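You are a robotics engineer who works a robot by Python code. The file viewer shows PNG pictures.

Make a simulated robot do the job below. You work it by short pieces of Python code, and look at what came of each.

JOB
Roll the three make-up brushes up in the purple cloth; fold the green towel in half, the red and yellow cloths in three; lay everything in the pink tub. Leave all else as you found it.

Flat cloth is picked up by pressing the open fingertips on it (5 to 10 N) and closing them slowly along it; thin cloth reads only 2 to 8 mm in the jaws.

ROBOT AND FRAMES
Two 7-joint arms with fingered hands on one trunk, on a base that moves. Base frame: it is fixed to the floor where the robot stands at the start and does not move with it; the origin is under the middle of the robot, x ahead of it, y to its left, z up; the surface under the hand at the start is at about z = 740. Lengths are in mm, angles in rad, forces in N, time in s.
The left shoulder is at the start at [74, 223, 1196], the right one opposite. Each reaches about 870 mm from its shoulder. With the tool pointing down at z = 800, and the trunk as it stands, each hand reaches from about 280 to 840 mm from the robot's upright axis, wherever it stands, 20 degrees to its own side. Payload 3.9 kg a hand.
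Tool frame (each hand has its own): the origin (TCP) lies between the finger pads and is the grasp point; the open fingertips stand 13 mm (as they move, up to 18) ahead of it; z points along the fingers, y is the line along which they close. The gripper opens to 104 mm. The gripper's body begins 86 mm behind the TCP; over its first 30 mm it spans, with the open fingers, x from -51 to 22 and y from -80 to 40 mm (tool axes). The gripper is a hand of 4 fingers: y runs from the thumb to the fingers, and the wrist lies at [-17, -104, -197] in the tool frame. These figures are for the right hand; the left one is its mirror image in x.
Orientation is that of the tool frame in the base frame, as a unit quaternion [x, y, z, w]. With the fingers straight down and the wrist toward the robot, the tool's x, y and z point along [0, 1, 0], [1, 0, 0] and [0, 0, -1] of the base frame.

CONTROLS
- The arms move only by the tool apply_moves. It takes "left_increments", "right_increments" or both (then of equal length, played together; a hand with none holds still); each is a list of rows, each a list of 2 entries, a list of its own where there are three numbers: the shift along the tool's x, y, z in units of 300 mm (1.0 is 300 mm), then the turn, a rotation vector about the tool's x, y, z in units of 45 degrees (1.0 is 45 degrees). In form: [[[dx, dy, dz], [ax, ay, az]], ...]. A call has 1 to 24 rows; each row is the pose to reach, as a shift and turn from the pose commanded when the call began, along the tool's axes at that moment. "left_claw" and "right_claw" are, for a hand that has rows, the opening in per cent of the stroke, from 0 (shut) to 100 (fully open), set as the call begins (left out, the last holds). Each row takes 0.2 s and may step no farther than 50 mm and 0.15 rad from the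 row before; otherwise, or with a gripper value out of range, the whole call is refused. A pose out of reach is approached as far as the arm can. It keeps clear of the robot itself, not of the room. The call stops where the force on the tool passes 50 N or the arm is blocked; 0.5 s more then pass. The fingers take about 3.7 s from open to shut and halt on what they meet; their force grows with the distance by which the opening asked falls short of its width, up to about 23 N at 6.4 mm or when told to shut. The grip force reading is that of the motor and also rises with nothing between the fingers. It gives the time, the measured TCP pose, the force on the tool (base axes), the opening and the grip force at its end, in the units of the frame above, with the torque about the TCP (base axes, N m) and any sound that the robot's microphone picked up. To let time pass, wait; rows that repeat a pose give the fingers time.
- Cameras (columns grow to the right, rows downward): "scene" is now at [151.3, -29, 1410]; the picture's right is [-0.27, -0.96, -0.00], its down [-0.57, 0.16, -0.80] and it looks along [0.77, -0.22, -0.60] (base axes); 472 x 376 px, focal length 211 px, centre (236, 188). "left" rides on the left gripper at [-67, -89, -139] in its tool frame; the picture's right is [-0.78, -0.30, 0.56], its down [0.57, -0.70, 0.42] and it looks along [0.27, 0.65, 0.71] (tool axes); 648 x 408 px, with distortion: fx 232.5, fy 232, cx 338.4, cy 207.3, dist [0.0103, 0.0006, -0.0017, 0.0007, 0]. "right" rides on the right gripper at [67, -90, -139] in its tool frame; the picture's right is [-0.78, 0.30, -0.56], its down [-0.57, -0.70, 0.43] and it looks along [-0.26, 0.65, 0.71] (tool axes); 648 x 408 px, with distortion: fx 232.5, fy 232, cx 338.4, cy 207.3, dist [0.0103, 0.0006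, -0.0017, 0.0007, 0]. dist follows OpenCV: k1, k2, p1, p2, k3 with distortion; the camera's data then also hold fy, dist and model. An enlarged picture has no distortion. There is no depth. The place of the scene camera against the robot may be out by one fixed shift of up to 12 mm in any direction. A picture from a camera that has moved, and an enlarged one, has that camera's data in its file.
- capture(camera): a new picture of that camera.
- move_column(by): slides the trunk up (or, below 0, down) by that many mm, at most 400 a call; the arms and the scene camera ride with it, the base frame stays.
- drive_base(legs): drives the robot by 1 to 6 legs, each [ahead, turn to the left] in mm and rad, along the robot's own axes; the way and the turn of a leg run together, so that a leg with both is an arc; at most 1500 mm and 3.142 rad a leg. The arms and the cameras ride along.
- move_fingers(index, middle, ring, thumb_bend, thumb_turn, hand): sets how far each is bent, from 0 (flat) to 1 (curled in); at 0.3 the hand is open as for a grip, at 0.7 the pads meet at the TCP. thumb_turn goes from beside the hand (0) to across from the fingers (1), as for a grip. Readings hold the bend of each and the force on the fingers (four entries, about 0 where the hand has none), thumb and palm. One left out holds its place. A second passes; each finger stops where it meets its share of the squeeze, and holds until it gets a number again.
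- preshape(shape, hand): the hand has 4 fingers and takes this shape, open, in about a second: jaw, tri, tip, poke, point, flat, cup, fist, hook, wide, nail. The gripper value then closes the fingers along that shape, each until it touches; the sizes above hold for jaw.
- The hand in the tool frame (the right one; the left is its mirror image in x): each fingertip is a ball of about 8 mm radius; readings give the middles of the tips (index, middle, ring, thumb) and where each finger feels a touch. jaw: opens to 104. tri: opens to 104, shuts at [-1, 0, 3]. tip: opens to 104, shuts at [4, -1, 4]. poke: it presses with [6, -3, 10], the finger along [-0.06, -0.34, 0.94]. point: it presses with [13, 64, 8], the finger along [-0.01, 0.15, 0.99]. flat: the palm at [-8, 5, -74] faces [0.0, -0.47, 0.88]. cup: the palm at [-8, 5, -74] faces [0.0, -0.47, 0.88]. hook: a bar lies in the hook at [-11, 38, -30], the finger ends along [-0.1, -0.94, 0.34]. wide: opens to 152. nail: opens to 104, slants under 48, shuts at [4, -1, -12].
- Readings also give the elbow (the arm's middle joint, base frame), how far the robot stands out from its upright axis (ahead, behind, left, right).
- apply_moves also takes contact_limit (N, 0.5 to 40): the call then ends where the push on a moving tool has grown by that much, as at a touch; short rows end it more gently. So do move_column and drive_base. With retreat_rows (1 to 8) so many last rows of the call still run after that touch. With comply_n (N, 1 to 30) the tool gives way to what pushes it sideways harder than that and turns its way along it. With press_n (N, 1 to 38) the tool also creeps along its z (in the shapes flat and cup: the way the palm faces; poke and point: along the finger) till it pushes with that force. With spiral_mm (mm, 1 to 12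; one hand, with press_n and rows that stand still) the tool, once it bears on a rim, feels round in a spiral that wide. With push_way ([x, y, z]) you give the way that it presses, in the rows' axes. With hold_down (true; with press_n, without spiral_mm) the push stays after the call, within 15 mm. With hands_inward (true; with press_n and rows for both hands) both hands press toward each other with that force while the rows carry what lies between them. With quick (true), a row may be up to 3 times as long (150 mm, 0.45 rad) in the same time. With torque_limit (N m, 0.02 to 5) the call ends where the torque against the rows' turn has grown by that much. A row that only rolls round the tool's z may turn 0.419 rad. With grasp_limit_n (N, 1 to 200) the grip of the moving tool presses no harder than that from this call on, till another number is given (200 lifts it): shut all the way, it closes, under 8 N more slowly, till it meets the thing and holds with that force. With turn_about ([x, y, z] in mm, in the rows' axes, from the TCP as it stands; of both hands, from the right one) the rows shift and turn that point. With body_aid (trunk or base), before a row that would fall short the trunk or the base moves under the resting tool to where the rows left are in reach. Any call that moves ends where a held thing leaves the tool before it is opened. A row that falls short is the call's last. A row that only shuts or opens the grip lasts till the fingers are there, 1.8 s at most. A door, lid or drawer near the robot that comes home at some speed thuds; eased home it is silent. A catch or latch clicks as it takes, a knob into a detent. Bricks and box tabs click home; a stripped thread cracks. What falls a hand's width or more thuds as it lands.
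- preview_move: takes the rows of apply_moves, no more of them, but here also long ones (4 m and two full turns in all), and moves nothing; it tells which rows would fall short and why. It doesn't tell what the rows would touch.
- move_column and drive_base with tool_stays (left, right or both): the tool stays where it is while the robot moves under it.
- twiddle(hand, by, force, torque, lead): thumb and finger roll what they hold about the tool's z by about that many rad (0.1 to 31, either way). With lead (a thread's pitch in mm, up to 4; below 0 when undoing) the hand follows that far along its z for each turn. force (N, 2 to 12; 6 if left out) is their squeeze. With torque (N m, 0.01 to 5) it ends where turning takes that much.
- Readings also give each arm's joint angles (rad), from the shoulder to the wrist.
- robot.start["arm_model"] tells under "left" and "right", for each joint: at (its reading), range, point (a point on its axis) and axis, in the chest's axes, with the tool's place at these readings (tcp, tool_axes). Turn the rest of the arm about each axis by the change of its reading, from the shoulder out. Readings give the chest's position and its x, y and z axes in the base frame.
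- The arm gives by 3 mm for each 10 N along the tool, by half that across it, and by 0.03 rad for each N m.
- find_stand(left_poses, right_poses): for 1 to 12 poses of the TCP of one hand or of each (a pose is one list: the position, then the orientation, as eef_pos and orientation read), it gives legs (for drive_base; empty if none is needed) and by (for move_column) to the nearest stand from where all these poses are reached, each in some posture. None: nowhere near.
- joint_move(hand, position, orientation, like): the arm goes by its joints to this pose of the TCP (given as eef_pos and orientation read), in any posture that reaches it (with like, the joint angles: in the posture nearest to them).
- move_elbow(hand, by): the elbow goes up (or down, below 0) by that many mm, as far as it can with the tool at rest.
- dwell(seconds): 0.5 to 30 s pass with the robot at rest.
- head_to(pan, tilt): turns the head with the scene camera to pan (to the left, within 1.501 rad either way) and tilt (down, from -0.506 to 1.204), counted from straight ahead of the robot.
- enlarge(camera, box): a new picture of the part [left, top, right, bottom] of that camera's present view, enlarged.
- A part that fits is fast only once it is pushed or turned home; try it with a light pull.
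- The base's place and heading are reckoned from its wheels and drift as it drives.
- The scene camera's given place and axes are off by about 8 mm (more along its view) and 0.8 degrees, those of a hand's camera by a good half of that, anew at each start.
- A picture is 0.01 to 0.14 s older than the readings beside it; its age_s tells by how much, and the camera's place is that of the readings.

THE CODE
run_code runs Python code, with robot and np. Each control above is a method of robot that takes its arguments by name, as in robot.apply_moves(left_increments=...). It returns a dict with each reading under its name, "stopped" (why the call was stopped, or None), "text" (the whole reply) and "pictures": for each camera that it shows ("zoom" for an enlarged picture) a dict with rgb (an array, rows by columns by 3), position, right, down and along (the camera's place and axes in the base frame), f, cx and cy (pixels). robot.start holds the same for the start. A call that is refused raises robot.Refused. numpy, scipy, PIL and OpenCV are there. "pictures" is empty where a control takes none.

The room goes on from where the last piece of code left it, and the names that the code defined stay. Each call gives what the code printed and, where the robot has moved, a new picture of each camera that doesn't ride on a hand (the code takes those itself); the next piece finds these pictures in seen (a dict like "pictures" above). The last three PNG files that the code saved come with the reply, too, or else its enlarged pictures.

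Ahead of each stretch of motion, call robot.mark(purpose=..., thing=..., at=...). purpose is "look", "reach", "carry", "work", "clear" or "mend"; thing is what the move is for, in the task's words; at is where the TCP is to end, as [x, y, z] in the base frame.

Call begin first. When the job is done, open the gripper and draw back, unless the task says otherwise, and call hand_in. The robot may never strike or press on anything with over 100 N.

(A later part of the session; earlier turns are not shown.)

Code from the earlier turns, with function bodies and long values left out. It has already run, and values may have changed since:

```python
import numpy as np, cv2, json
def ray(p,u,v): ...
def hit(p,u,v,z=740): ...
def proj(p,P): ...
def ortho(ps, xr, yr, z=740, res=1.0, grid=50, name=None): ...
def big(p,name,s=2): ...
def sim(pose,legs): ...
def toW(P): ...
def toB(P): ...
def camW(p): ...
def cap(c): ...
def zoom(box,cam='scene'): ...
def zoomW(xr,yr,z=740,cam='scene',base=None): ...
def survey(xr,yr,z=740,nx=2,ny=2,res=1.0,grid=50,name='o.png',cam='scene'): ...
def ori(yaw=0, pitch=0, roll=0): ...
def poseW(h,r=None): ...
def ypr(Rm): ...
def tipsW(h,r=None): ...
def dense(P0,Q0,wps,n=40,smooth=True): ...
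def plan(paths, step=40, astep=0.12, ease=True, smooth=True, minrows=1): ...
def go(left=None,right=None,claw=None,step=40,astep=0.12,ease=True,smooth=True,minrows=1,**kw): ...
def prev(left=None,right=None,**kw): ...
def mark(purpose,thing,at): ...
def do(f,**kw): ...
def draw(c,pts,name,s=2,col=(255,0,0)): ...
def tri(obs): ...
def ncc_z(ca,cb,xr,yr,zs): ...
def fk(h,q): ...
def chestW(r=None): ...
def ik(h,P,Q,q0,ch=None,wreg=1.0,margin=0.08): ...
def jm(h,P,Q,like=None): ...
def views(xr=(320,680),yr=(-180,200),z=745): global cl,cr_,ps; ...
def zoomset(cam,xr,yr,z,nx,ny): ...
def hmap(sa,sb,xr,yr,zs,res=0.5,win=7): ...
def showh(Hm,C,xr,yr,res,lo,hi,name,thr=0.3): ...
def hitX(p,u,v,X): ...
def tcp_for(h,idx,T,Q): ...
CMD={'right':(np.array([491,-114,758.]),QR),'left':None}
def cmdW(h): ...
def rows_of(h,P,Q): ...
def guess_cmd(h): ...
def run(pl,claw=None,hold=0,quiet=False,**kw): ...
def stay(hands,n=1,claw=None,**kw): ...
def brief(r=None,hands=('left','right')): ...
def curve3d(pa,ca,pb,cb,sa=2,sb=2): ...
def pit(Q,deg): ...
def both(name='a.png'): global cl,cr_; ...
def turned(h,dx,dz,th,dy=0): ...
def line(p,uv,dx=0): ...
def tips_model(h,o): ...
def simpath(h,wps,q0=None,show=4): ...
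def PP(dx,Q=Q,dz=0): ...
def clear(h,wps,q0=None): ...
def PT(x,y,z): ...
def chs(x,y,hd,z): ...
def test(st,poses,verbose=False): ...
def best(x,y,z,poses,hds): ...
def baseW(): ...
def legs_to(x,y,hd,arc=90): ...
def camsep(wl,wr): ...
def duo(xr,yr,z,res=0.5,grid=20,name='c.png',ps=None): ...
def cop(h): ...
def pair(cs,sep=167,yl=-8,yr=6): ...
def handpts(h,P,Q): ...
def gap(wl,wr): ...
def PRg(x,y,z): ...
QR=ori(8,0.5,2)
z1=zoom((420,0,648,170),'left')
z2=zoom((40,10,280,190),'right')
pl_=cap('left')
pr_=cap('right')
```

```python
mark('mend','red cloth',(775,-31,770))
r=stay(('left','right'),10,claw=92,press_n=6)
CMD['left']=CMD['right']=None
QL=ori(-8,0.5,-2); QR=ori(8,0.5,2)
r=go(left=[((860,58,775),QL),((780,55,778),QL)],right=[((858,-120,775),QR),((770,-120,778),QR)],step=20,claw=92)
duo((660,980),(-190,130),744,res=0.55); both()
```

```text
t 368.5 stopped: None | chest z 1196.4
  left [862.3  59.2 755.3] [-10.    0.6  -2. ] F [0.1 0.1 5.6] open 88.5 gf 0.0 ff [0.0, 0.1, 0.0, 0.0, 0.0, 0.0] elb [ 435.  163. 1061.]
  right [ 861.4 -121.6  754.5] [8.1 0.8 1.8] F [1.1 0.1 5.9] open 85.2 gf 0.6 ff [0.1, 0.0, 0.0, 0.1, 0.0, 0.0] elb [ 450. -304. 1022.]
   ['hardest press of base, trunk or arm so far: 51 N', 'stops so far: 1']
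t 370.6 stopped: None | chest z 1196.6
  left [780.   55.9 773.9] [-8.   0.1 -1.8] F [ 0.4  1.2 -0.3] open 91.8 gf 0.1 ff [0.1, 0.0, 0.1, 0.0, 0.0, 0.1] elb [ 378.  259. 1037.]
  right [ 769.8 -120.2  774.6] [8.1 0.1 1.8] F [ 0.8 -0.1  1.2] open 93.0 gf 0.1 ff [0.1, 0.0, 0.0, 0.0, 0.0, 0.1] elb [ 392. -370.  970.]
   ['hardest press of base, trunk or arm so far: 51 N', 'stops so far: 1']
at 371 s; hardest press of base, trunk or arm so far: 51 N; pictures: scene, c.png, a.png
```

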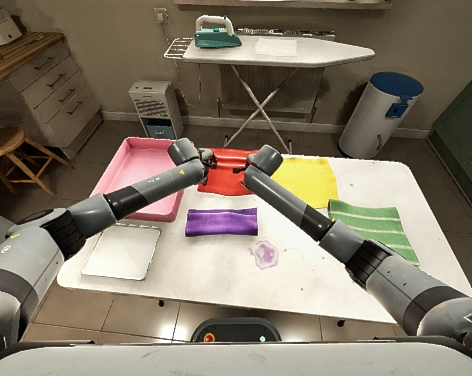

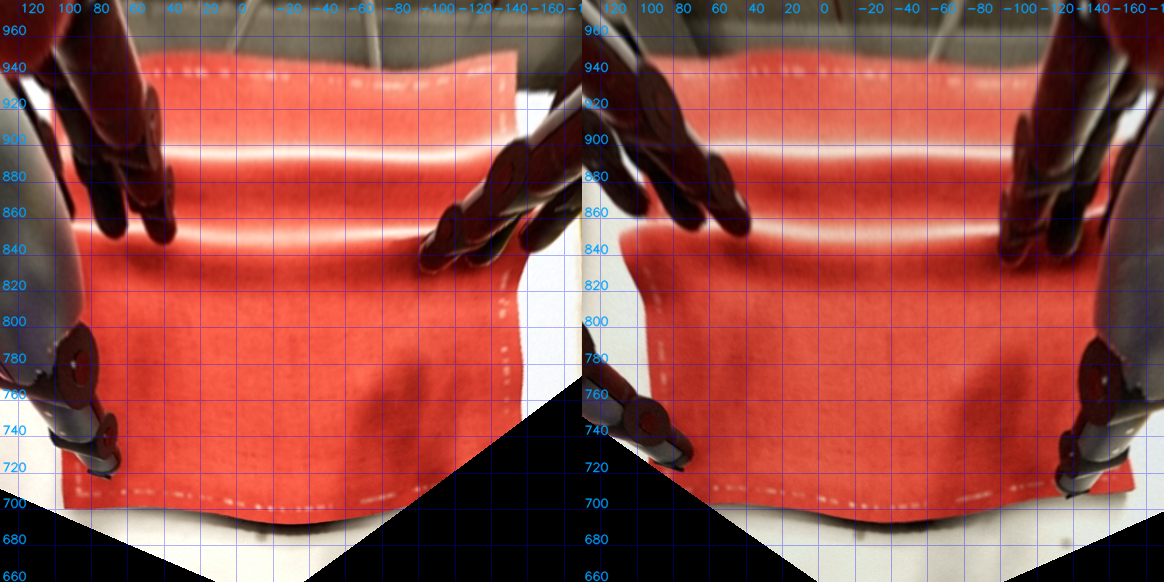

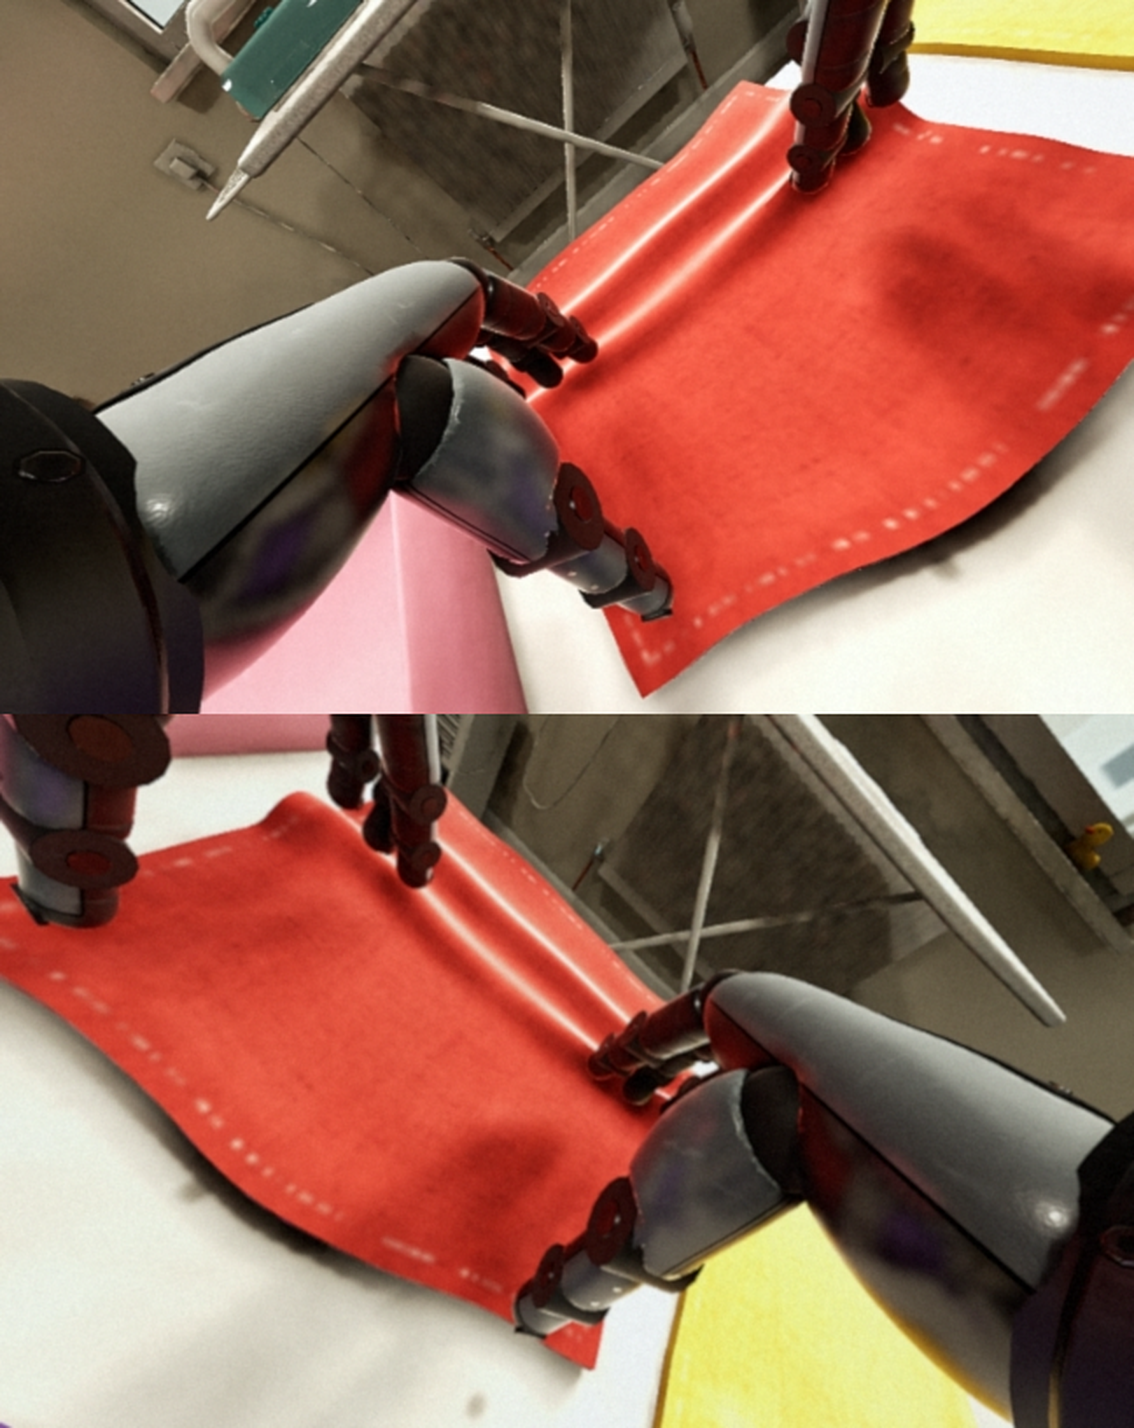

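```python
mark('work','red cloth',(786,-33,755))
r=go(left=[((785,58,762),QL)],right=[((788,-124,762),QR)],claw=44,minrows=9,ease=False)
r=stay(('left','right'),7,press_n=8)
print(np.round(tipsW('left'),1).tolist(),np.round(tipsW('right'),1).tolist())
r=stay(('left','right'),4,claw=24,press_n=8,grasp_limit_n=18)
both()
```

```text
t 372.8 stopped: None | chest z 1196.6
  left [784.6  57.6 761.9] [-8.1  0.8 -2.2] F [0.4 0.7 0.3] open 44.0 gf 0.0 ff [0.0, 0.0, 0.0, 0.1, 0.0, 0.0] elb [ 378.  253. 1033.]
  right [ 787.9 -123.7  761.5] [8.1 0.6 2.3] F [ 0.5 -0.1  0.7] open 43.9 gf 0.1 ff [0.0, 0.0, 0.0, 0.1, 0.0, 0.0] elb [ 400. -361.  975.]
   ['hardest press of base, trunk or arm so far: 51 N', 'stops so far: 1']
t 374.3 stopped: None | chest z 1196.6
  left [785.3  57.1 754.3] [-8.1  0.7 -2.1] F [0.3 1.2 8.3] open 43.3 gf 0.1 ff [0.0, 0.0, 0.0, 0.0, 0.0, 0.0] elb [ 379.  248. 1030.]
  right [ 787.6 -123.6  753.7] [8.2 0.8 2.3] F [ 1.1 -0.8  7. ] open 44.3 gf 0.0 ff [0.0, 0.0, 0.0, 0.1, 0.0, 0.1] elb [ 399. -359.  974.]
   ['hardest press of base, trunk or arm so far: 51 N', 'stops so far: 1']
[[813.3, 43.8, 750.7], [815.6, 63.3, 749.8], [819.4, 85.1, 753.7], [754.3, 61.6, 750.8]] [[817.1, -110.8, 750.9], [818.3, -129.8, 750.0], [822.0, -150.6, 752.4], [757.2, -128.2, 749.6]]
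t 376.4 stopped: None | chest z 1196.5
  left [785.4  56.2 753.8] [-8.3  1.2 -2.2] F [2.1 0.4 7.9] open 14.4 gf 0.4 ff [0.0, 0.1, 0.0, 0.0, 0.0, 0.0] elb [ 378.  247. 1029.]
  right [ 788.7 -122.5  753.2] [8.2 1.1 2.4] F [2.  0.  9.4] open 14.3 gf 0.8 ff [0.0, 0.1, 0.1, 0.1, 0.1, 0.0] elb [ 399. -357.  974.]
   ['hardest press of base, trunk or arm so far: 51 N', 'stops so far: 1']
at 376 s; hardest press of base, trunk or arm so far: 51 N; pictures: scene, a.png
```

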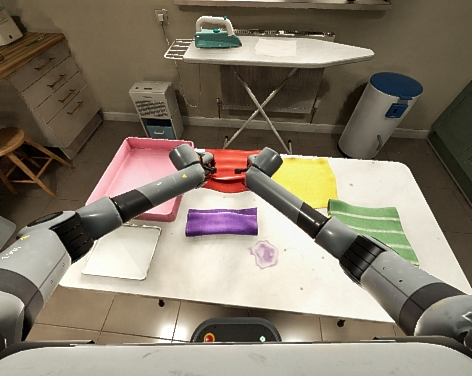

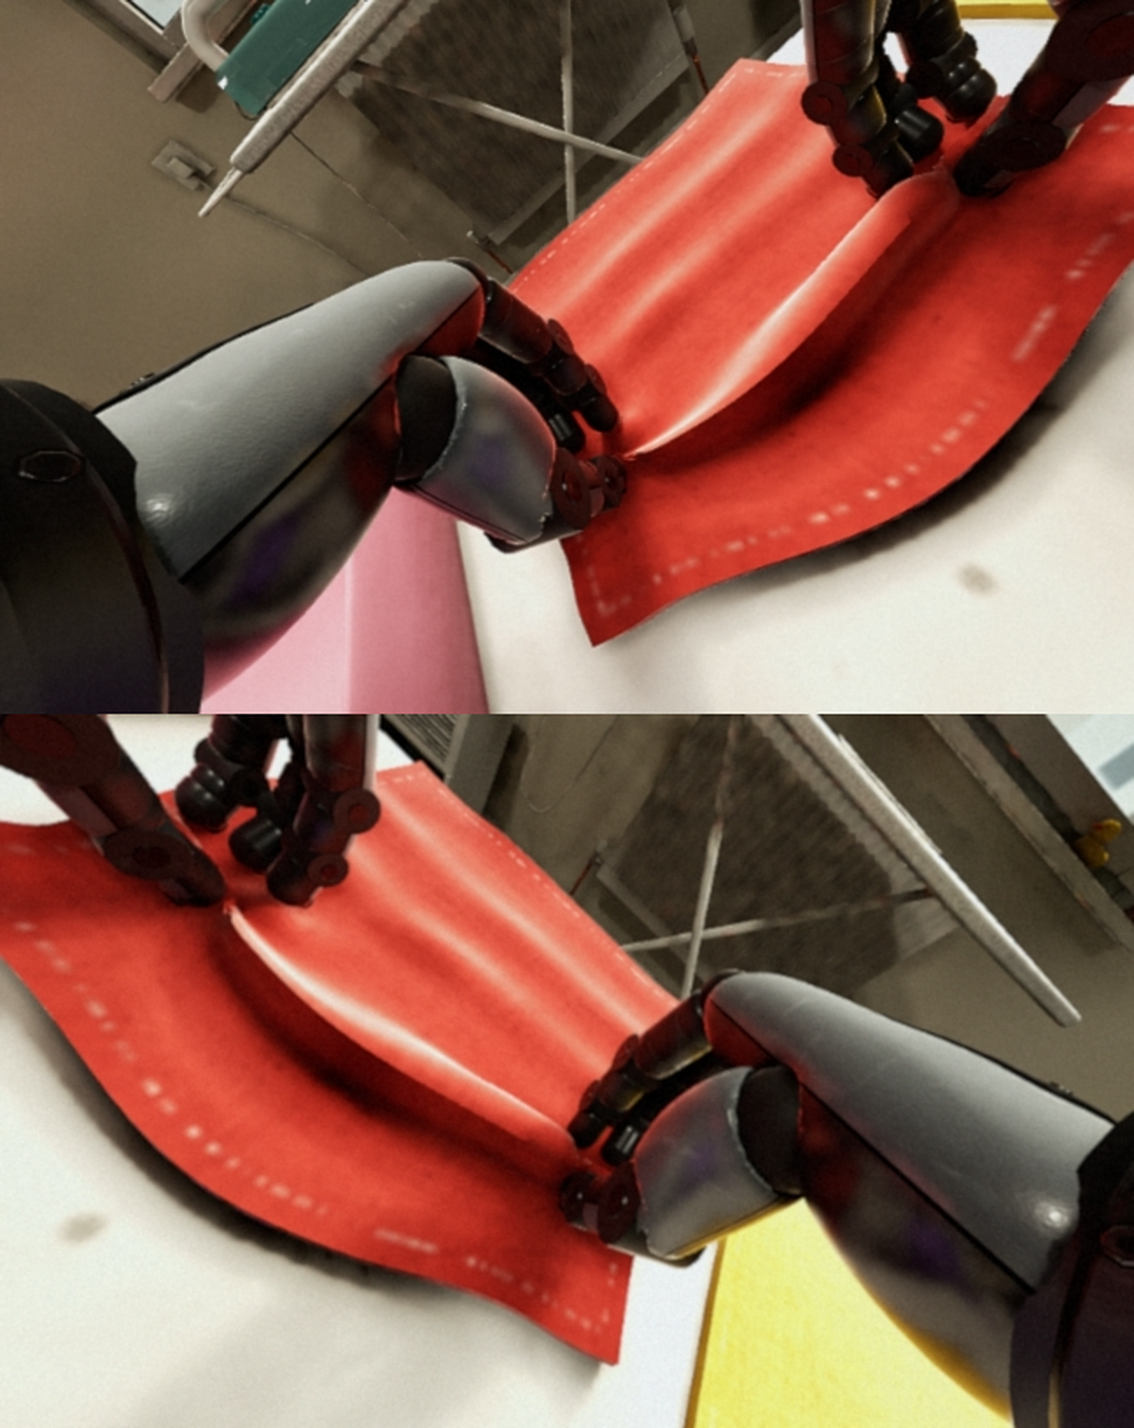

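```python
z1=zoom((440,10,640,160),'left'); z2=zoom((40,10,240,160),'right'); big(z1,'b.png',2); big(z2,'a.png',2)
duo((680,960),(-190,130),748,res=0.5)
```

```text
at 376 s; hardest press of base, trunk or arm so far: 51 N; pictures: b.png, a.png, c.png
```

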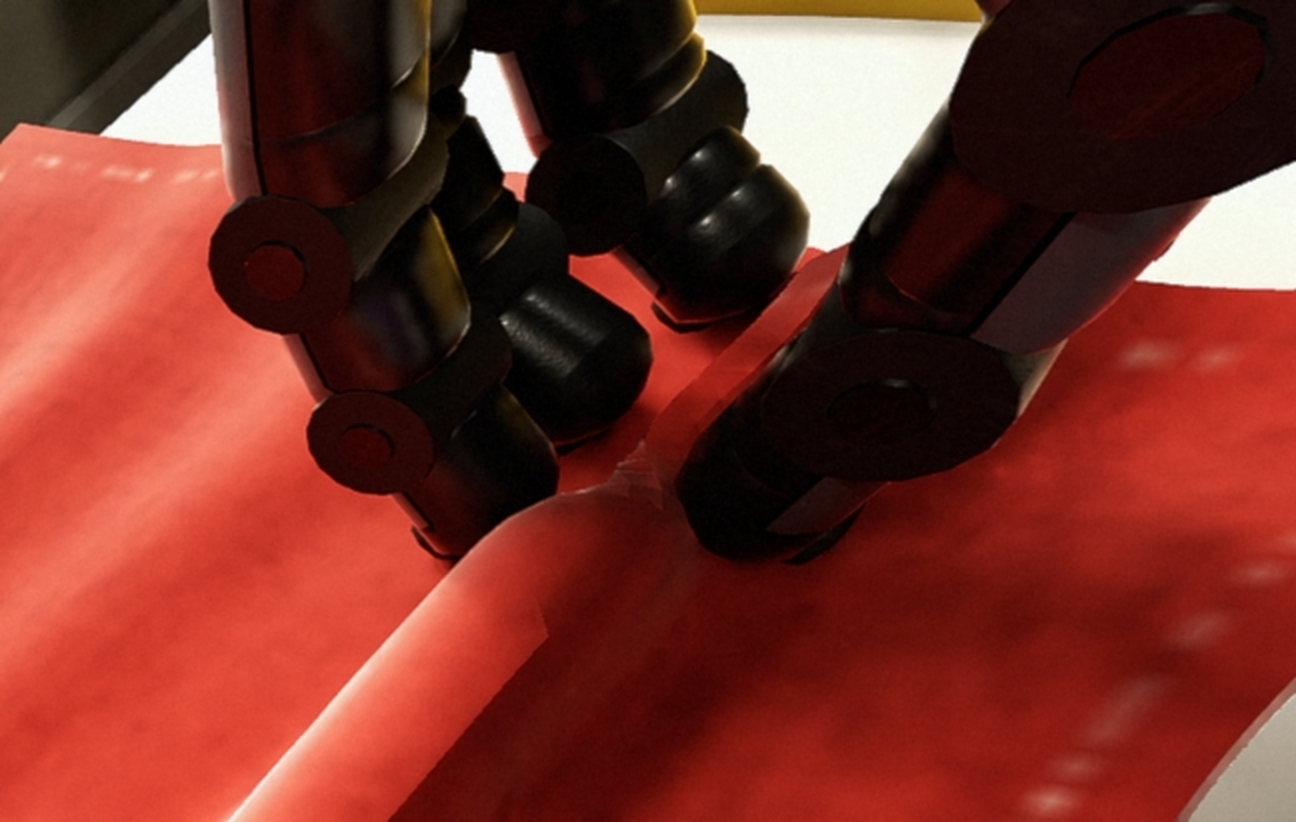

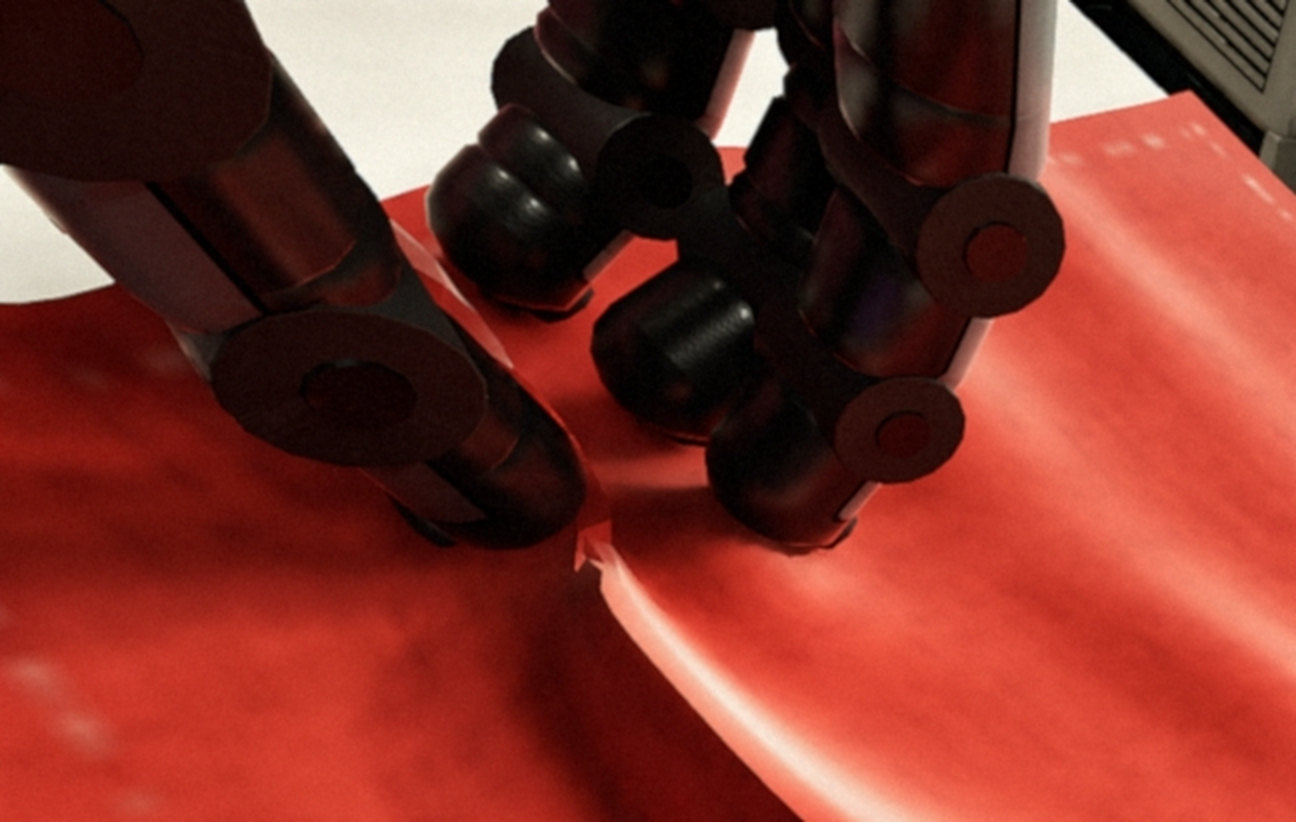

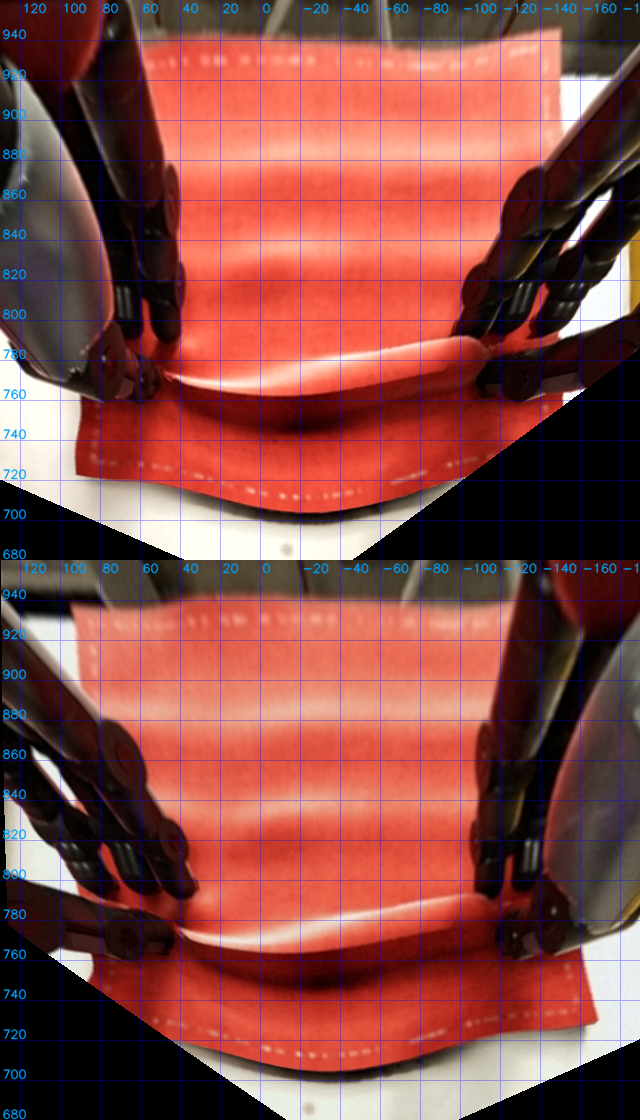

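```python
r=stay(('left','right'),5,claw=0,press_n=7,grasp_limit_n=20)
CMD['left']=CMD['right']=None
r=go(left=[((781,56,785),QL)],right=[((784,-122,785),QR)],step=10)
both()
```

```text
t 378.1 stopped: None | chest z 1196.5
  left [785.1  56.2 753.4] [-8.3  1.2 -2.2] F [1.8 0.2 7.3] open 4.6 gf 20.2 ff [0.0, 0.0, 0.0, 0.0, 0.0, 0.0] elb [ 378.  247. 1029.]
  right [ 787.7 -122.   753.2] [8.2 0.9 2.4] F [-0.4 -0.1  7.6] open 6.2 gf 20.5 ff [0.0, 0.1, 0.1, 0.1, 0.0, 0.0] elb [ 399. -357.  974.]
   ['hardest press of base, trunk or arm so far: 51 N', 'stops so far: 1']
t 379.6 stopped: None | chest z 1196.5
  left [781.2  56.9 779.6] [-7.5 -0.1 -2. ] F [0.3 0.3 0.1] open 0.0 gf 20.1 ff [0.1, 0.1, 0.0, 0.0, 0.1, 0.0] elb [ 378.  258. 1038.]
  right [ 784.4 -123.5  779.7] [7.7 0.1 1.8] F [0.7 0.1 1. ] open 3.9 gf 20.1 ff [0.0, 0.0, 0.0, 0.1, 0.0, 0.1] elb [ 400. -363.  975.]
   ['hardest press of base, trunk or arm so far: 51 N', 'stops so far: 1']
at 380 s; hardest press of base, trunk or arm so far: 51 N; pictures: scene, a.png
```

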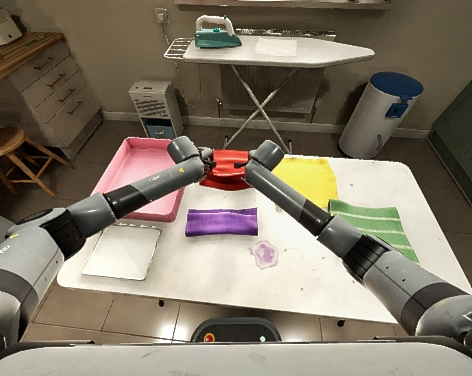

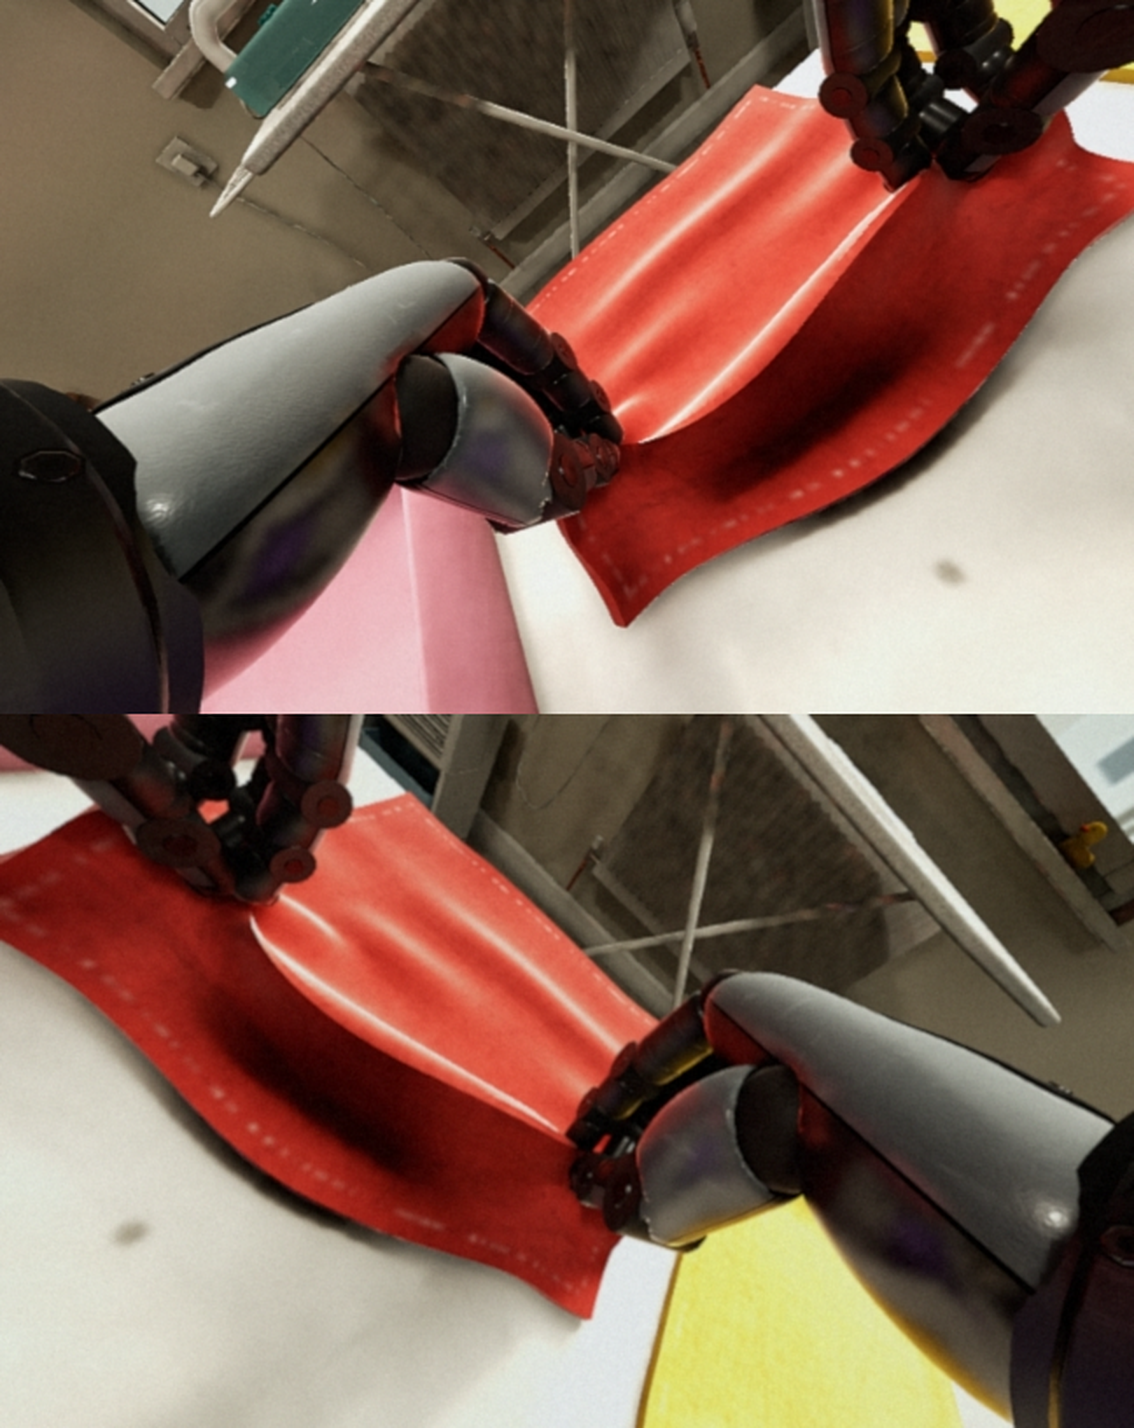

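```python
wl,wr=pair([(755,-33,820,0),(705,-33,845,0)],sep=179,yl=-8,yr=8)
clear('left',wl); clear('right',wr); gap(wl,wr)
r=go(left=wl,right=wr,step=16)
duo((640,940),(-200,130),744,res=0.55); both()
```

```text
left lowest wrist [674.  94. 991.] last wrist [ 605.   94. 1041.] max err 0.0 q [ 0.65  0.86 -0.98  1.86  0.52 -1.04  0.94] elb [ 335.  317. 1052.]
right lowest wrist [ 675. -160.  991.] last wrist [ 605. -161. 1041.] max err 0.0 q [ 0.42  0.41 -0.72  1.8   0.14 -1.35  0.86] elb [ 363. -398.  958.]
gap min [32.7  0.   0. ] end [33.  0.  0.]
t 381.8 stopped: None | chest z 1196.3
  left [705.1  57.3 844.6] [-8.2 -0.2 -1.9] F [0.4 0.7 0. ] open 0.0 gf 20.4 ff [0.0, 0.0, 0.0, 0.1, 0.0, 0.0] elb [ 334.  318. 1054.]
  right [ 705.2 -122.2  844.8] [7.7 0.1 1.8] F [ 0.9 -0.1  0.6] open 3.9 gf 19.9 ff [0.0, 0.1, 0.0, 0.1, 0.1, 0.0] elb [ 364. -398.  959.]
   ['hardest press of base, trunk or arm so far: 51 N', 'stops so far: 1']
at 382 s; hardest press of base, trunk or arm so far: 51 N; pictures: scene, c.png, a.png
```

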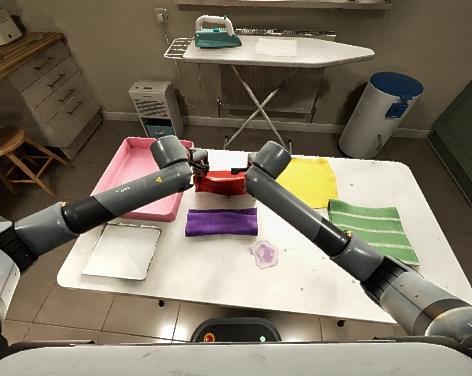

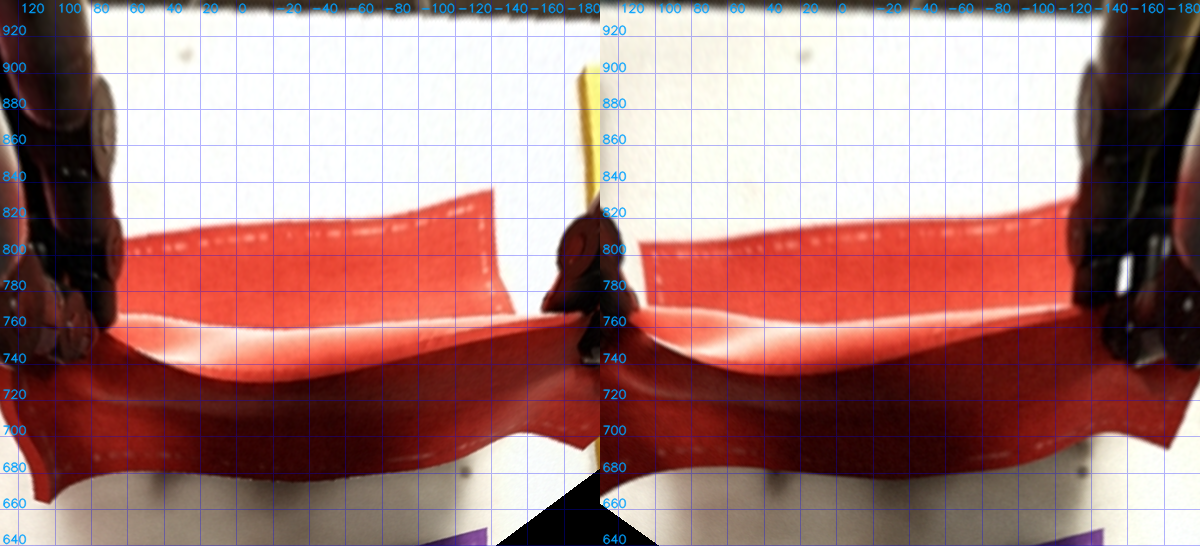

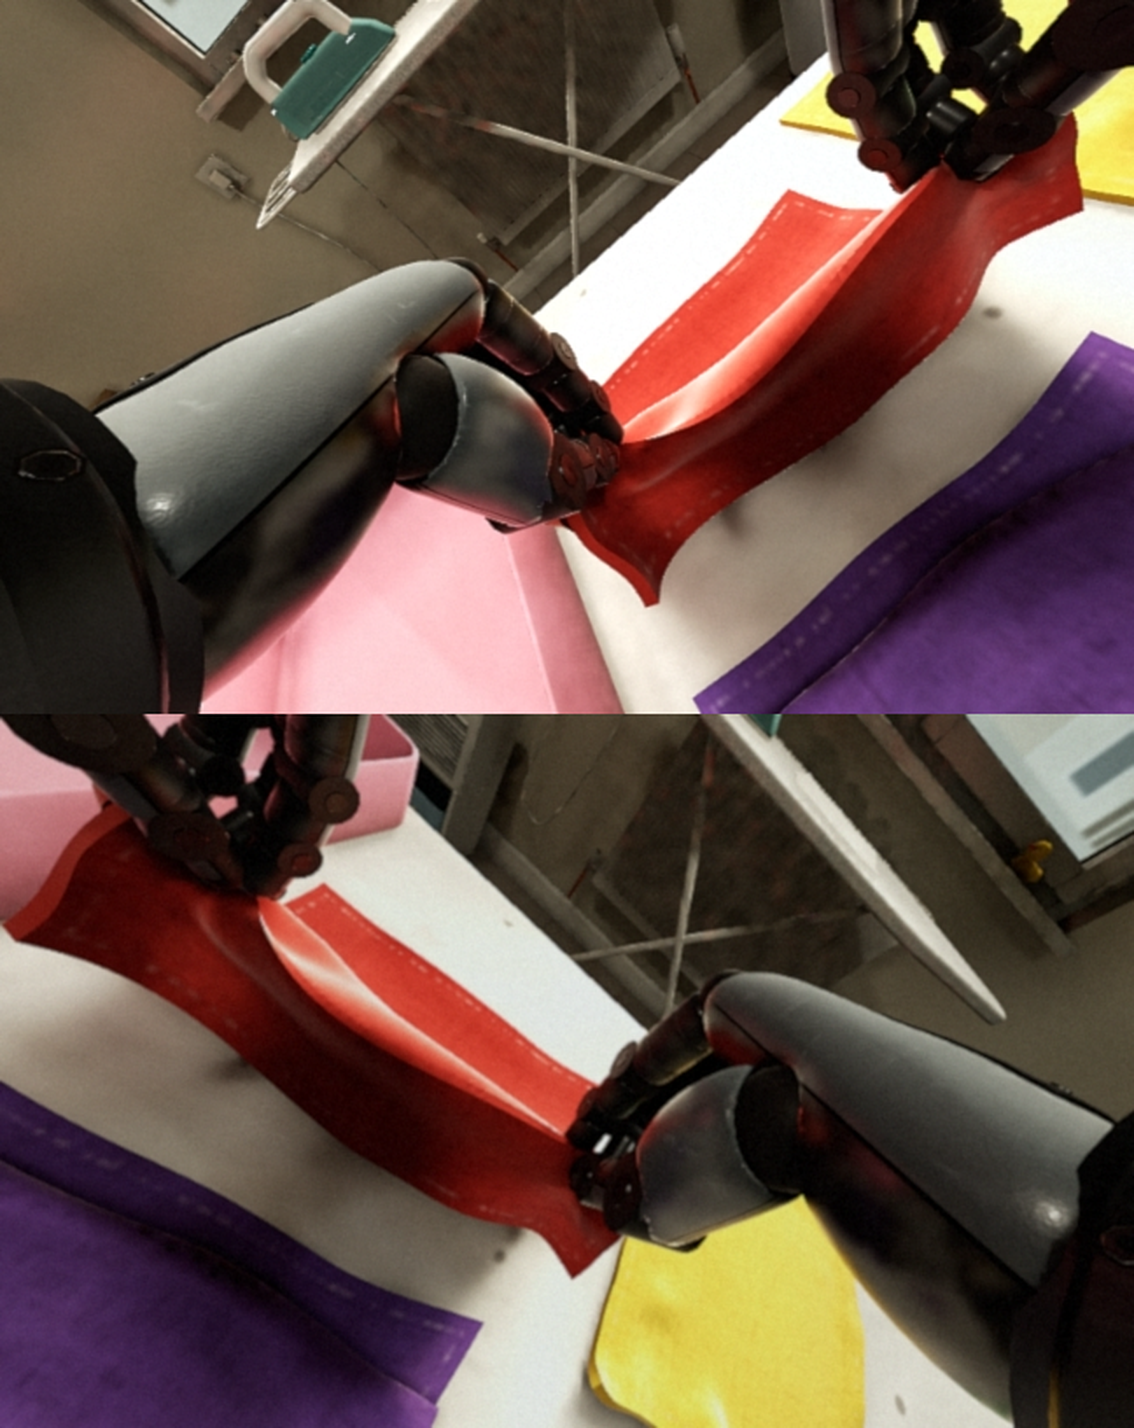

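```python
def pair2(cs,sep,skew,yl=-8,yr=8):
    wl=[];wr=[]
    for (x,y,z,p),k in zip(cs,skew):
        hs=np.sqrt(sep**2-k**2)/2; a=np.degrees(np.arcsin(k/sep))
        wl.append((np.array([x-k/2,y+hs,z]),ori(yl+a,p,-2))); wr.append((np.array([x+k/2,y-hs,z]),ori(yr+a,p,2)))
    return wl,wr
wl,wr=pair2([(742,-29,838,-6),(785,-24,812,-15),(806,-22,788,-20)],179,(8,15,18))
clear('left',wl); clear('right',wr); gap(wl,wr)
r=go(left=wl,right=wr,step=14)
duo((680,900),(-200,130),752,res=0.5); both()
```

```text
left lowest wrist [ 767.   93. 1008.] last wrist [ 767.   93. 1008.] max err 0.0 q [ 1.02  0.43 -1.03  0.94  0.98 -1.11  0.56] elb [ 436.  192. 1075.]
right lowest wrist [ 791. -142. 1008.] last wrist [ 791. -142. 1008.] max err 0.0 q [ 0.99  0.15 -0.7   0.74  0.66 -1.19  0.44] elb [ 472. -281. 1057.]
gap min [19.8  0.   0. ] end [19.8  0.   0. ]
t 385.3 stopped: None | chest z 1196.4
  left [796.9  66.6 788.5] [ -2.3 -19.6  -2.2] F [0.4 0.8 0.5] open 0.0 gf 19.6 ff [0.0, 0.0, 0.0, 0.0, 0.0, 0.0] elb [ 435.  195. 1075.]
  right [ 814.8 -110.4  788.7] [ 14.2 -20.2   2.4] F [ 0.6 -0.   1.5] open 2.2 gf 19.9 ff [0.1, 0.1, 0.0, 0.0, 0.1, 0.1] elb [ 473. -280. 1058.]
   ['hardest press of base, trunk or arm so far: 51 N', 'stops so far: 1']
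at 385 s; hardest press of base, trunk or arm so far: 51 N; pictures: scene, c.png, a.png
```

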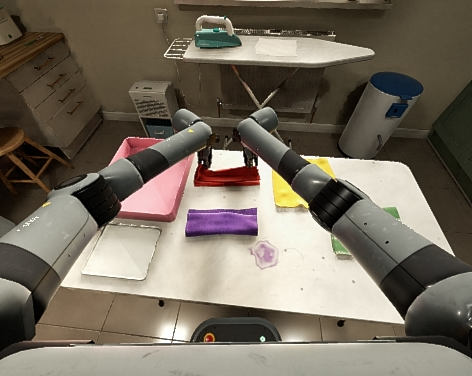

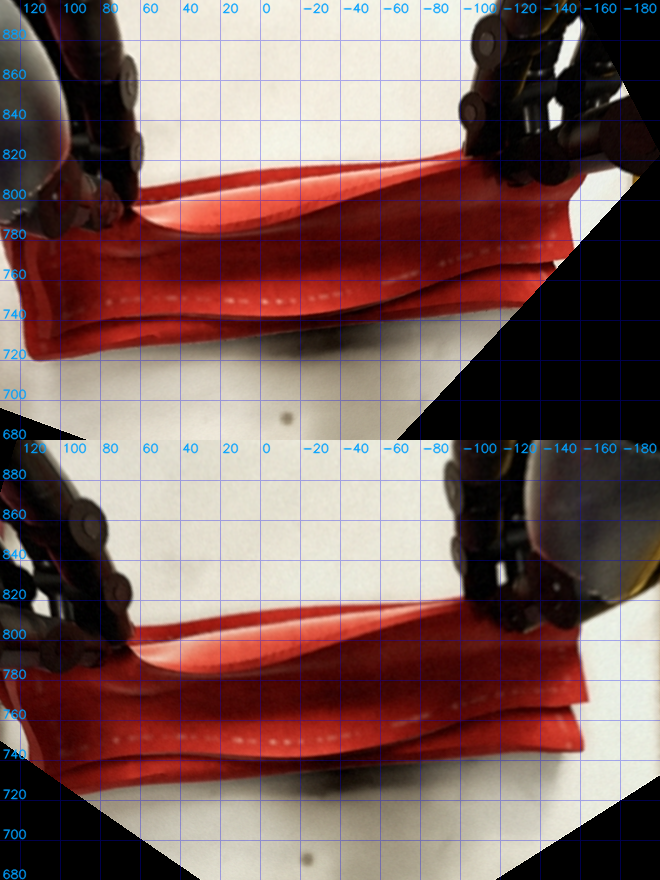

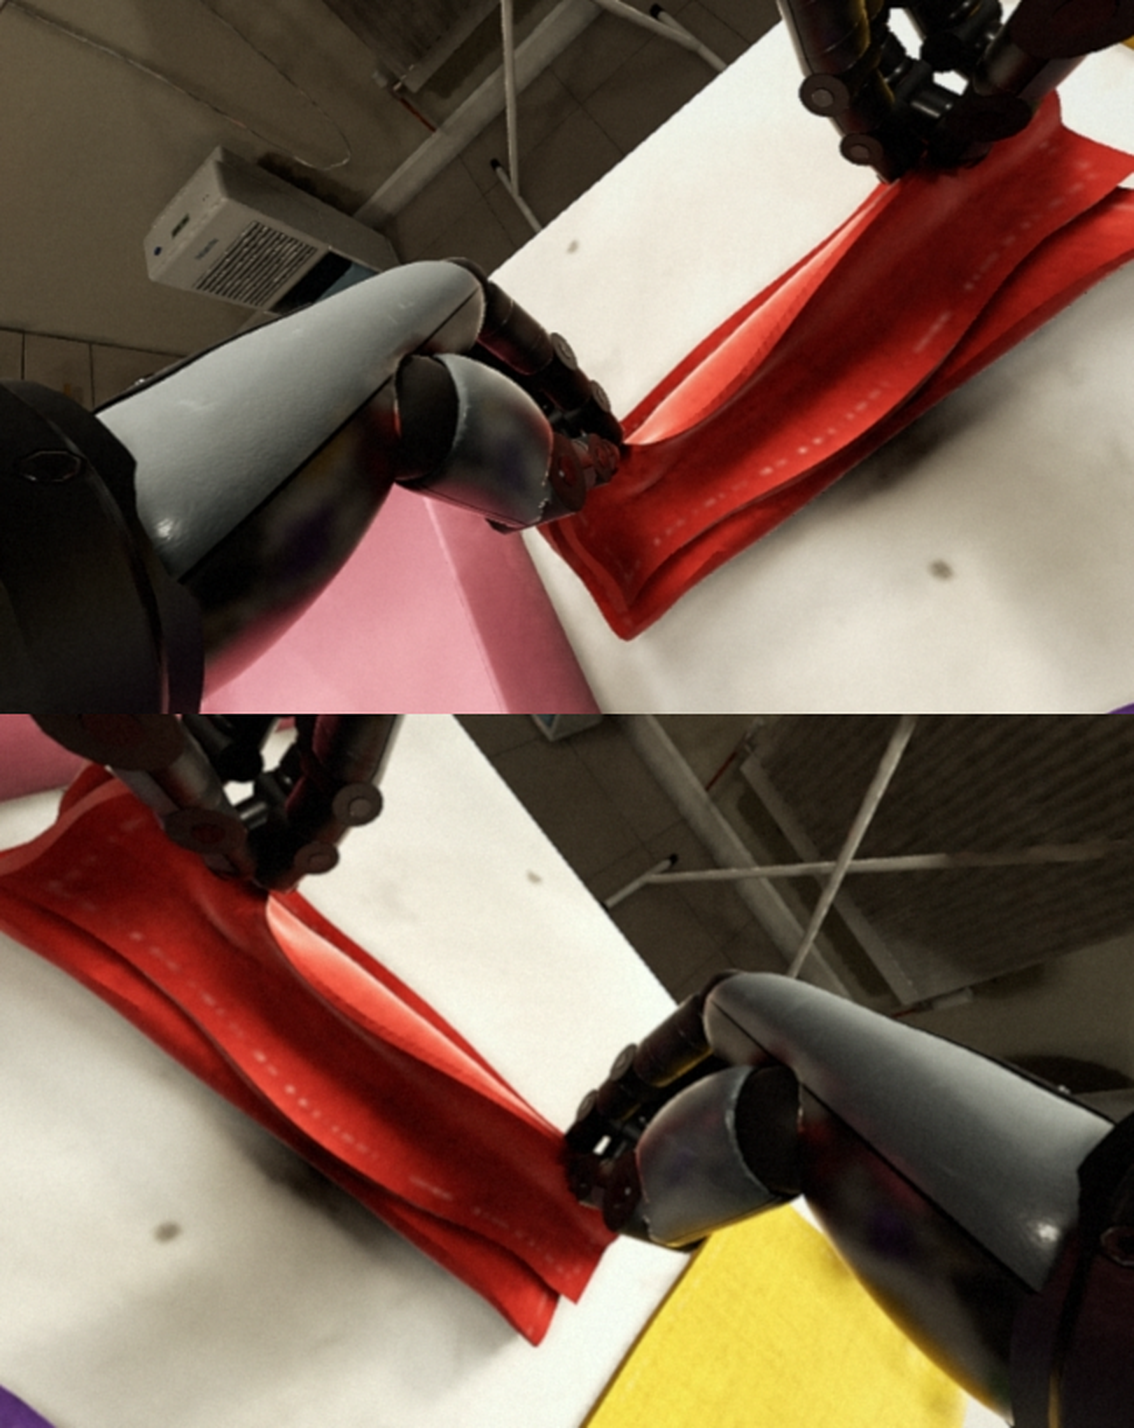

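```python
wl,wr=pair2([(820,-22,771,-22)],179,(18,))
r=go(left=wl,right=wr,step=8)
mark('clear','red cloth',(790,-22,850))
wl,wr=pair2([(821,-22,774,-22)],179,(18,))
r=go(left=wl,right=wr,claw=34,minrows=6,ease=False)
wl,wr=pair2([(822,-22,805,-18),(760,-40,850,0)],179,(18,0))
r=go(left=wl,right=wr,step=30,claw=50)
duo((680,900),(-200,130),755,res=0.5); both()
```

```text
t 386.6 stopped: None | chest z 1197.6
  left [811.3  66.1 771.2] [ -2.2 -22.2  -1.9] F [0.2 0.9 0.5] open 0.0 gf 19.9 ff [0.0, 0.1, 0.0, 0.0, 0.0, 0.1] elb [ 454.  132. 1091.]
  right [ 825.3 -111.9  774.9] [ 13.6 -21.2   1.9] F [0.8 0.3 1. ] open 2.2 gf 20.0 ff [0.1, 0.1, 0.0, 0.0, 0.1, 0.0] elb [ 483. -234. 1102.]
   ['right hand out of reach, approached as far as the arm can: row 4 (row 4: the arm is stretched; short by 6.0 mm and 0.017 rad)', 'hardest press of base, trunk or arm so far: 51 N', 'stops so far: 1']
t 388.1 stopped: None | chest z 1195.9
  left [811.5  67.5 773. ] [ -2.2 -22.1  -1.9] F [0.4 0.7 0.2] open 35.4 gf 0.0 ff [0.0, 0.1, 0.0, 0.0, 0.0, 0.1] elb [ 453.  137. 1089.]
  right [ 826.2 -111.9  775.1] [ 13.7 -21.6   2. ] F [ 0.6 -0.   0.7] open 34.5 gf 0.0 ff [0.0, 0.0, 0.1, 0.0, 0.0, 0.0] elb [ 491. -245. 1115.]
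   ['right hand out of reach, approached as far as the arm can: row 5 (row 5: the arm is stretched; short by 4.0 mm and 0.0 rad)', 'hardest press of base, trunk or arm so far: 51 N', 'stops so far: 1']
t 389.7 stopped: None | chest z 1196.6
  left [760.   49.5 849.7] [-8.1  0.1 -1.9] F [-0.1  0.6  0.5] open 49.0 gf 0.1 ff [0.0, 0.0, 0.0, 0.0, 0.0, 0.0] elb [ 371.  288. 1059.]
  right [ 758.9 -129.2  850.6] [7.9 0.  1.9] F [0.7 0.1 0.3] open 49.0 gf 0.0 ff [0.0, 0.0, 0.0, 0.0, 0.0, 0.0] elb [ 488. -443. 1179.]
   ['hardest press of base, trunk or arm so far: 51 N', 'stops so far: 1']
at 390 s; hardest press of base, trunk or arm so far: 51 N; pictures: scene, c.png, a.png
```

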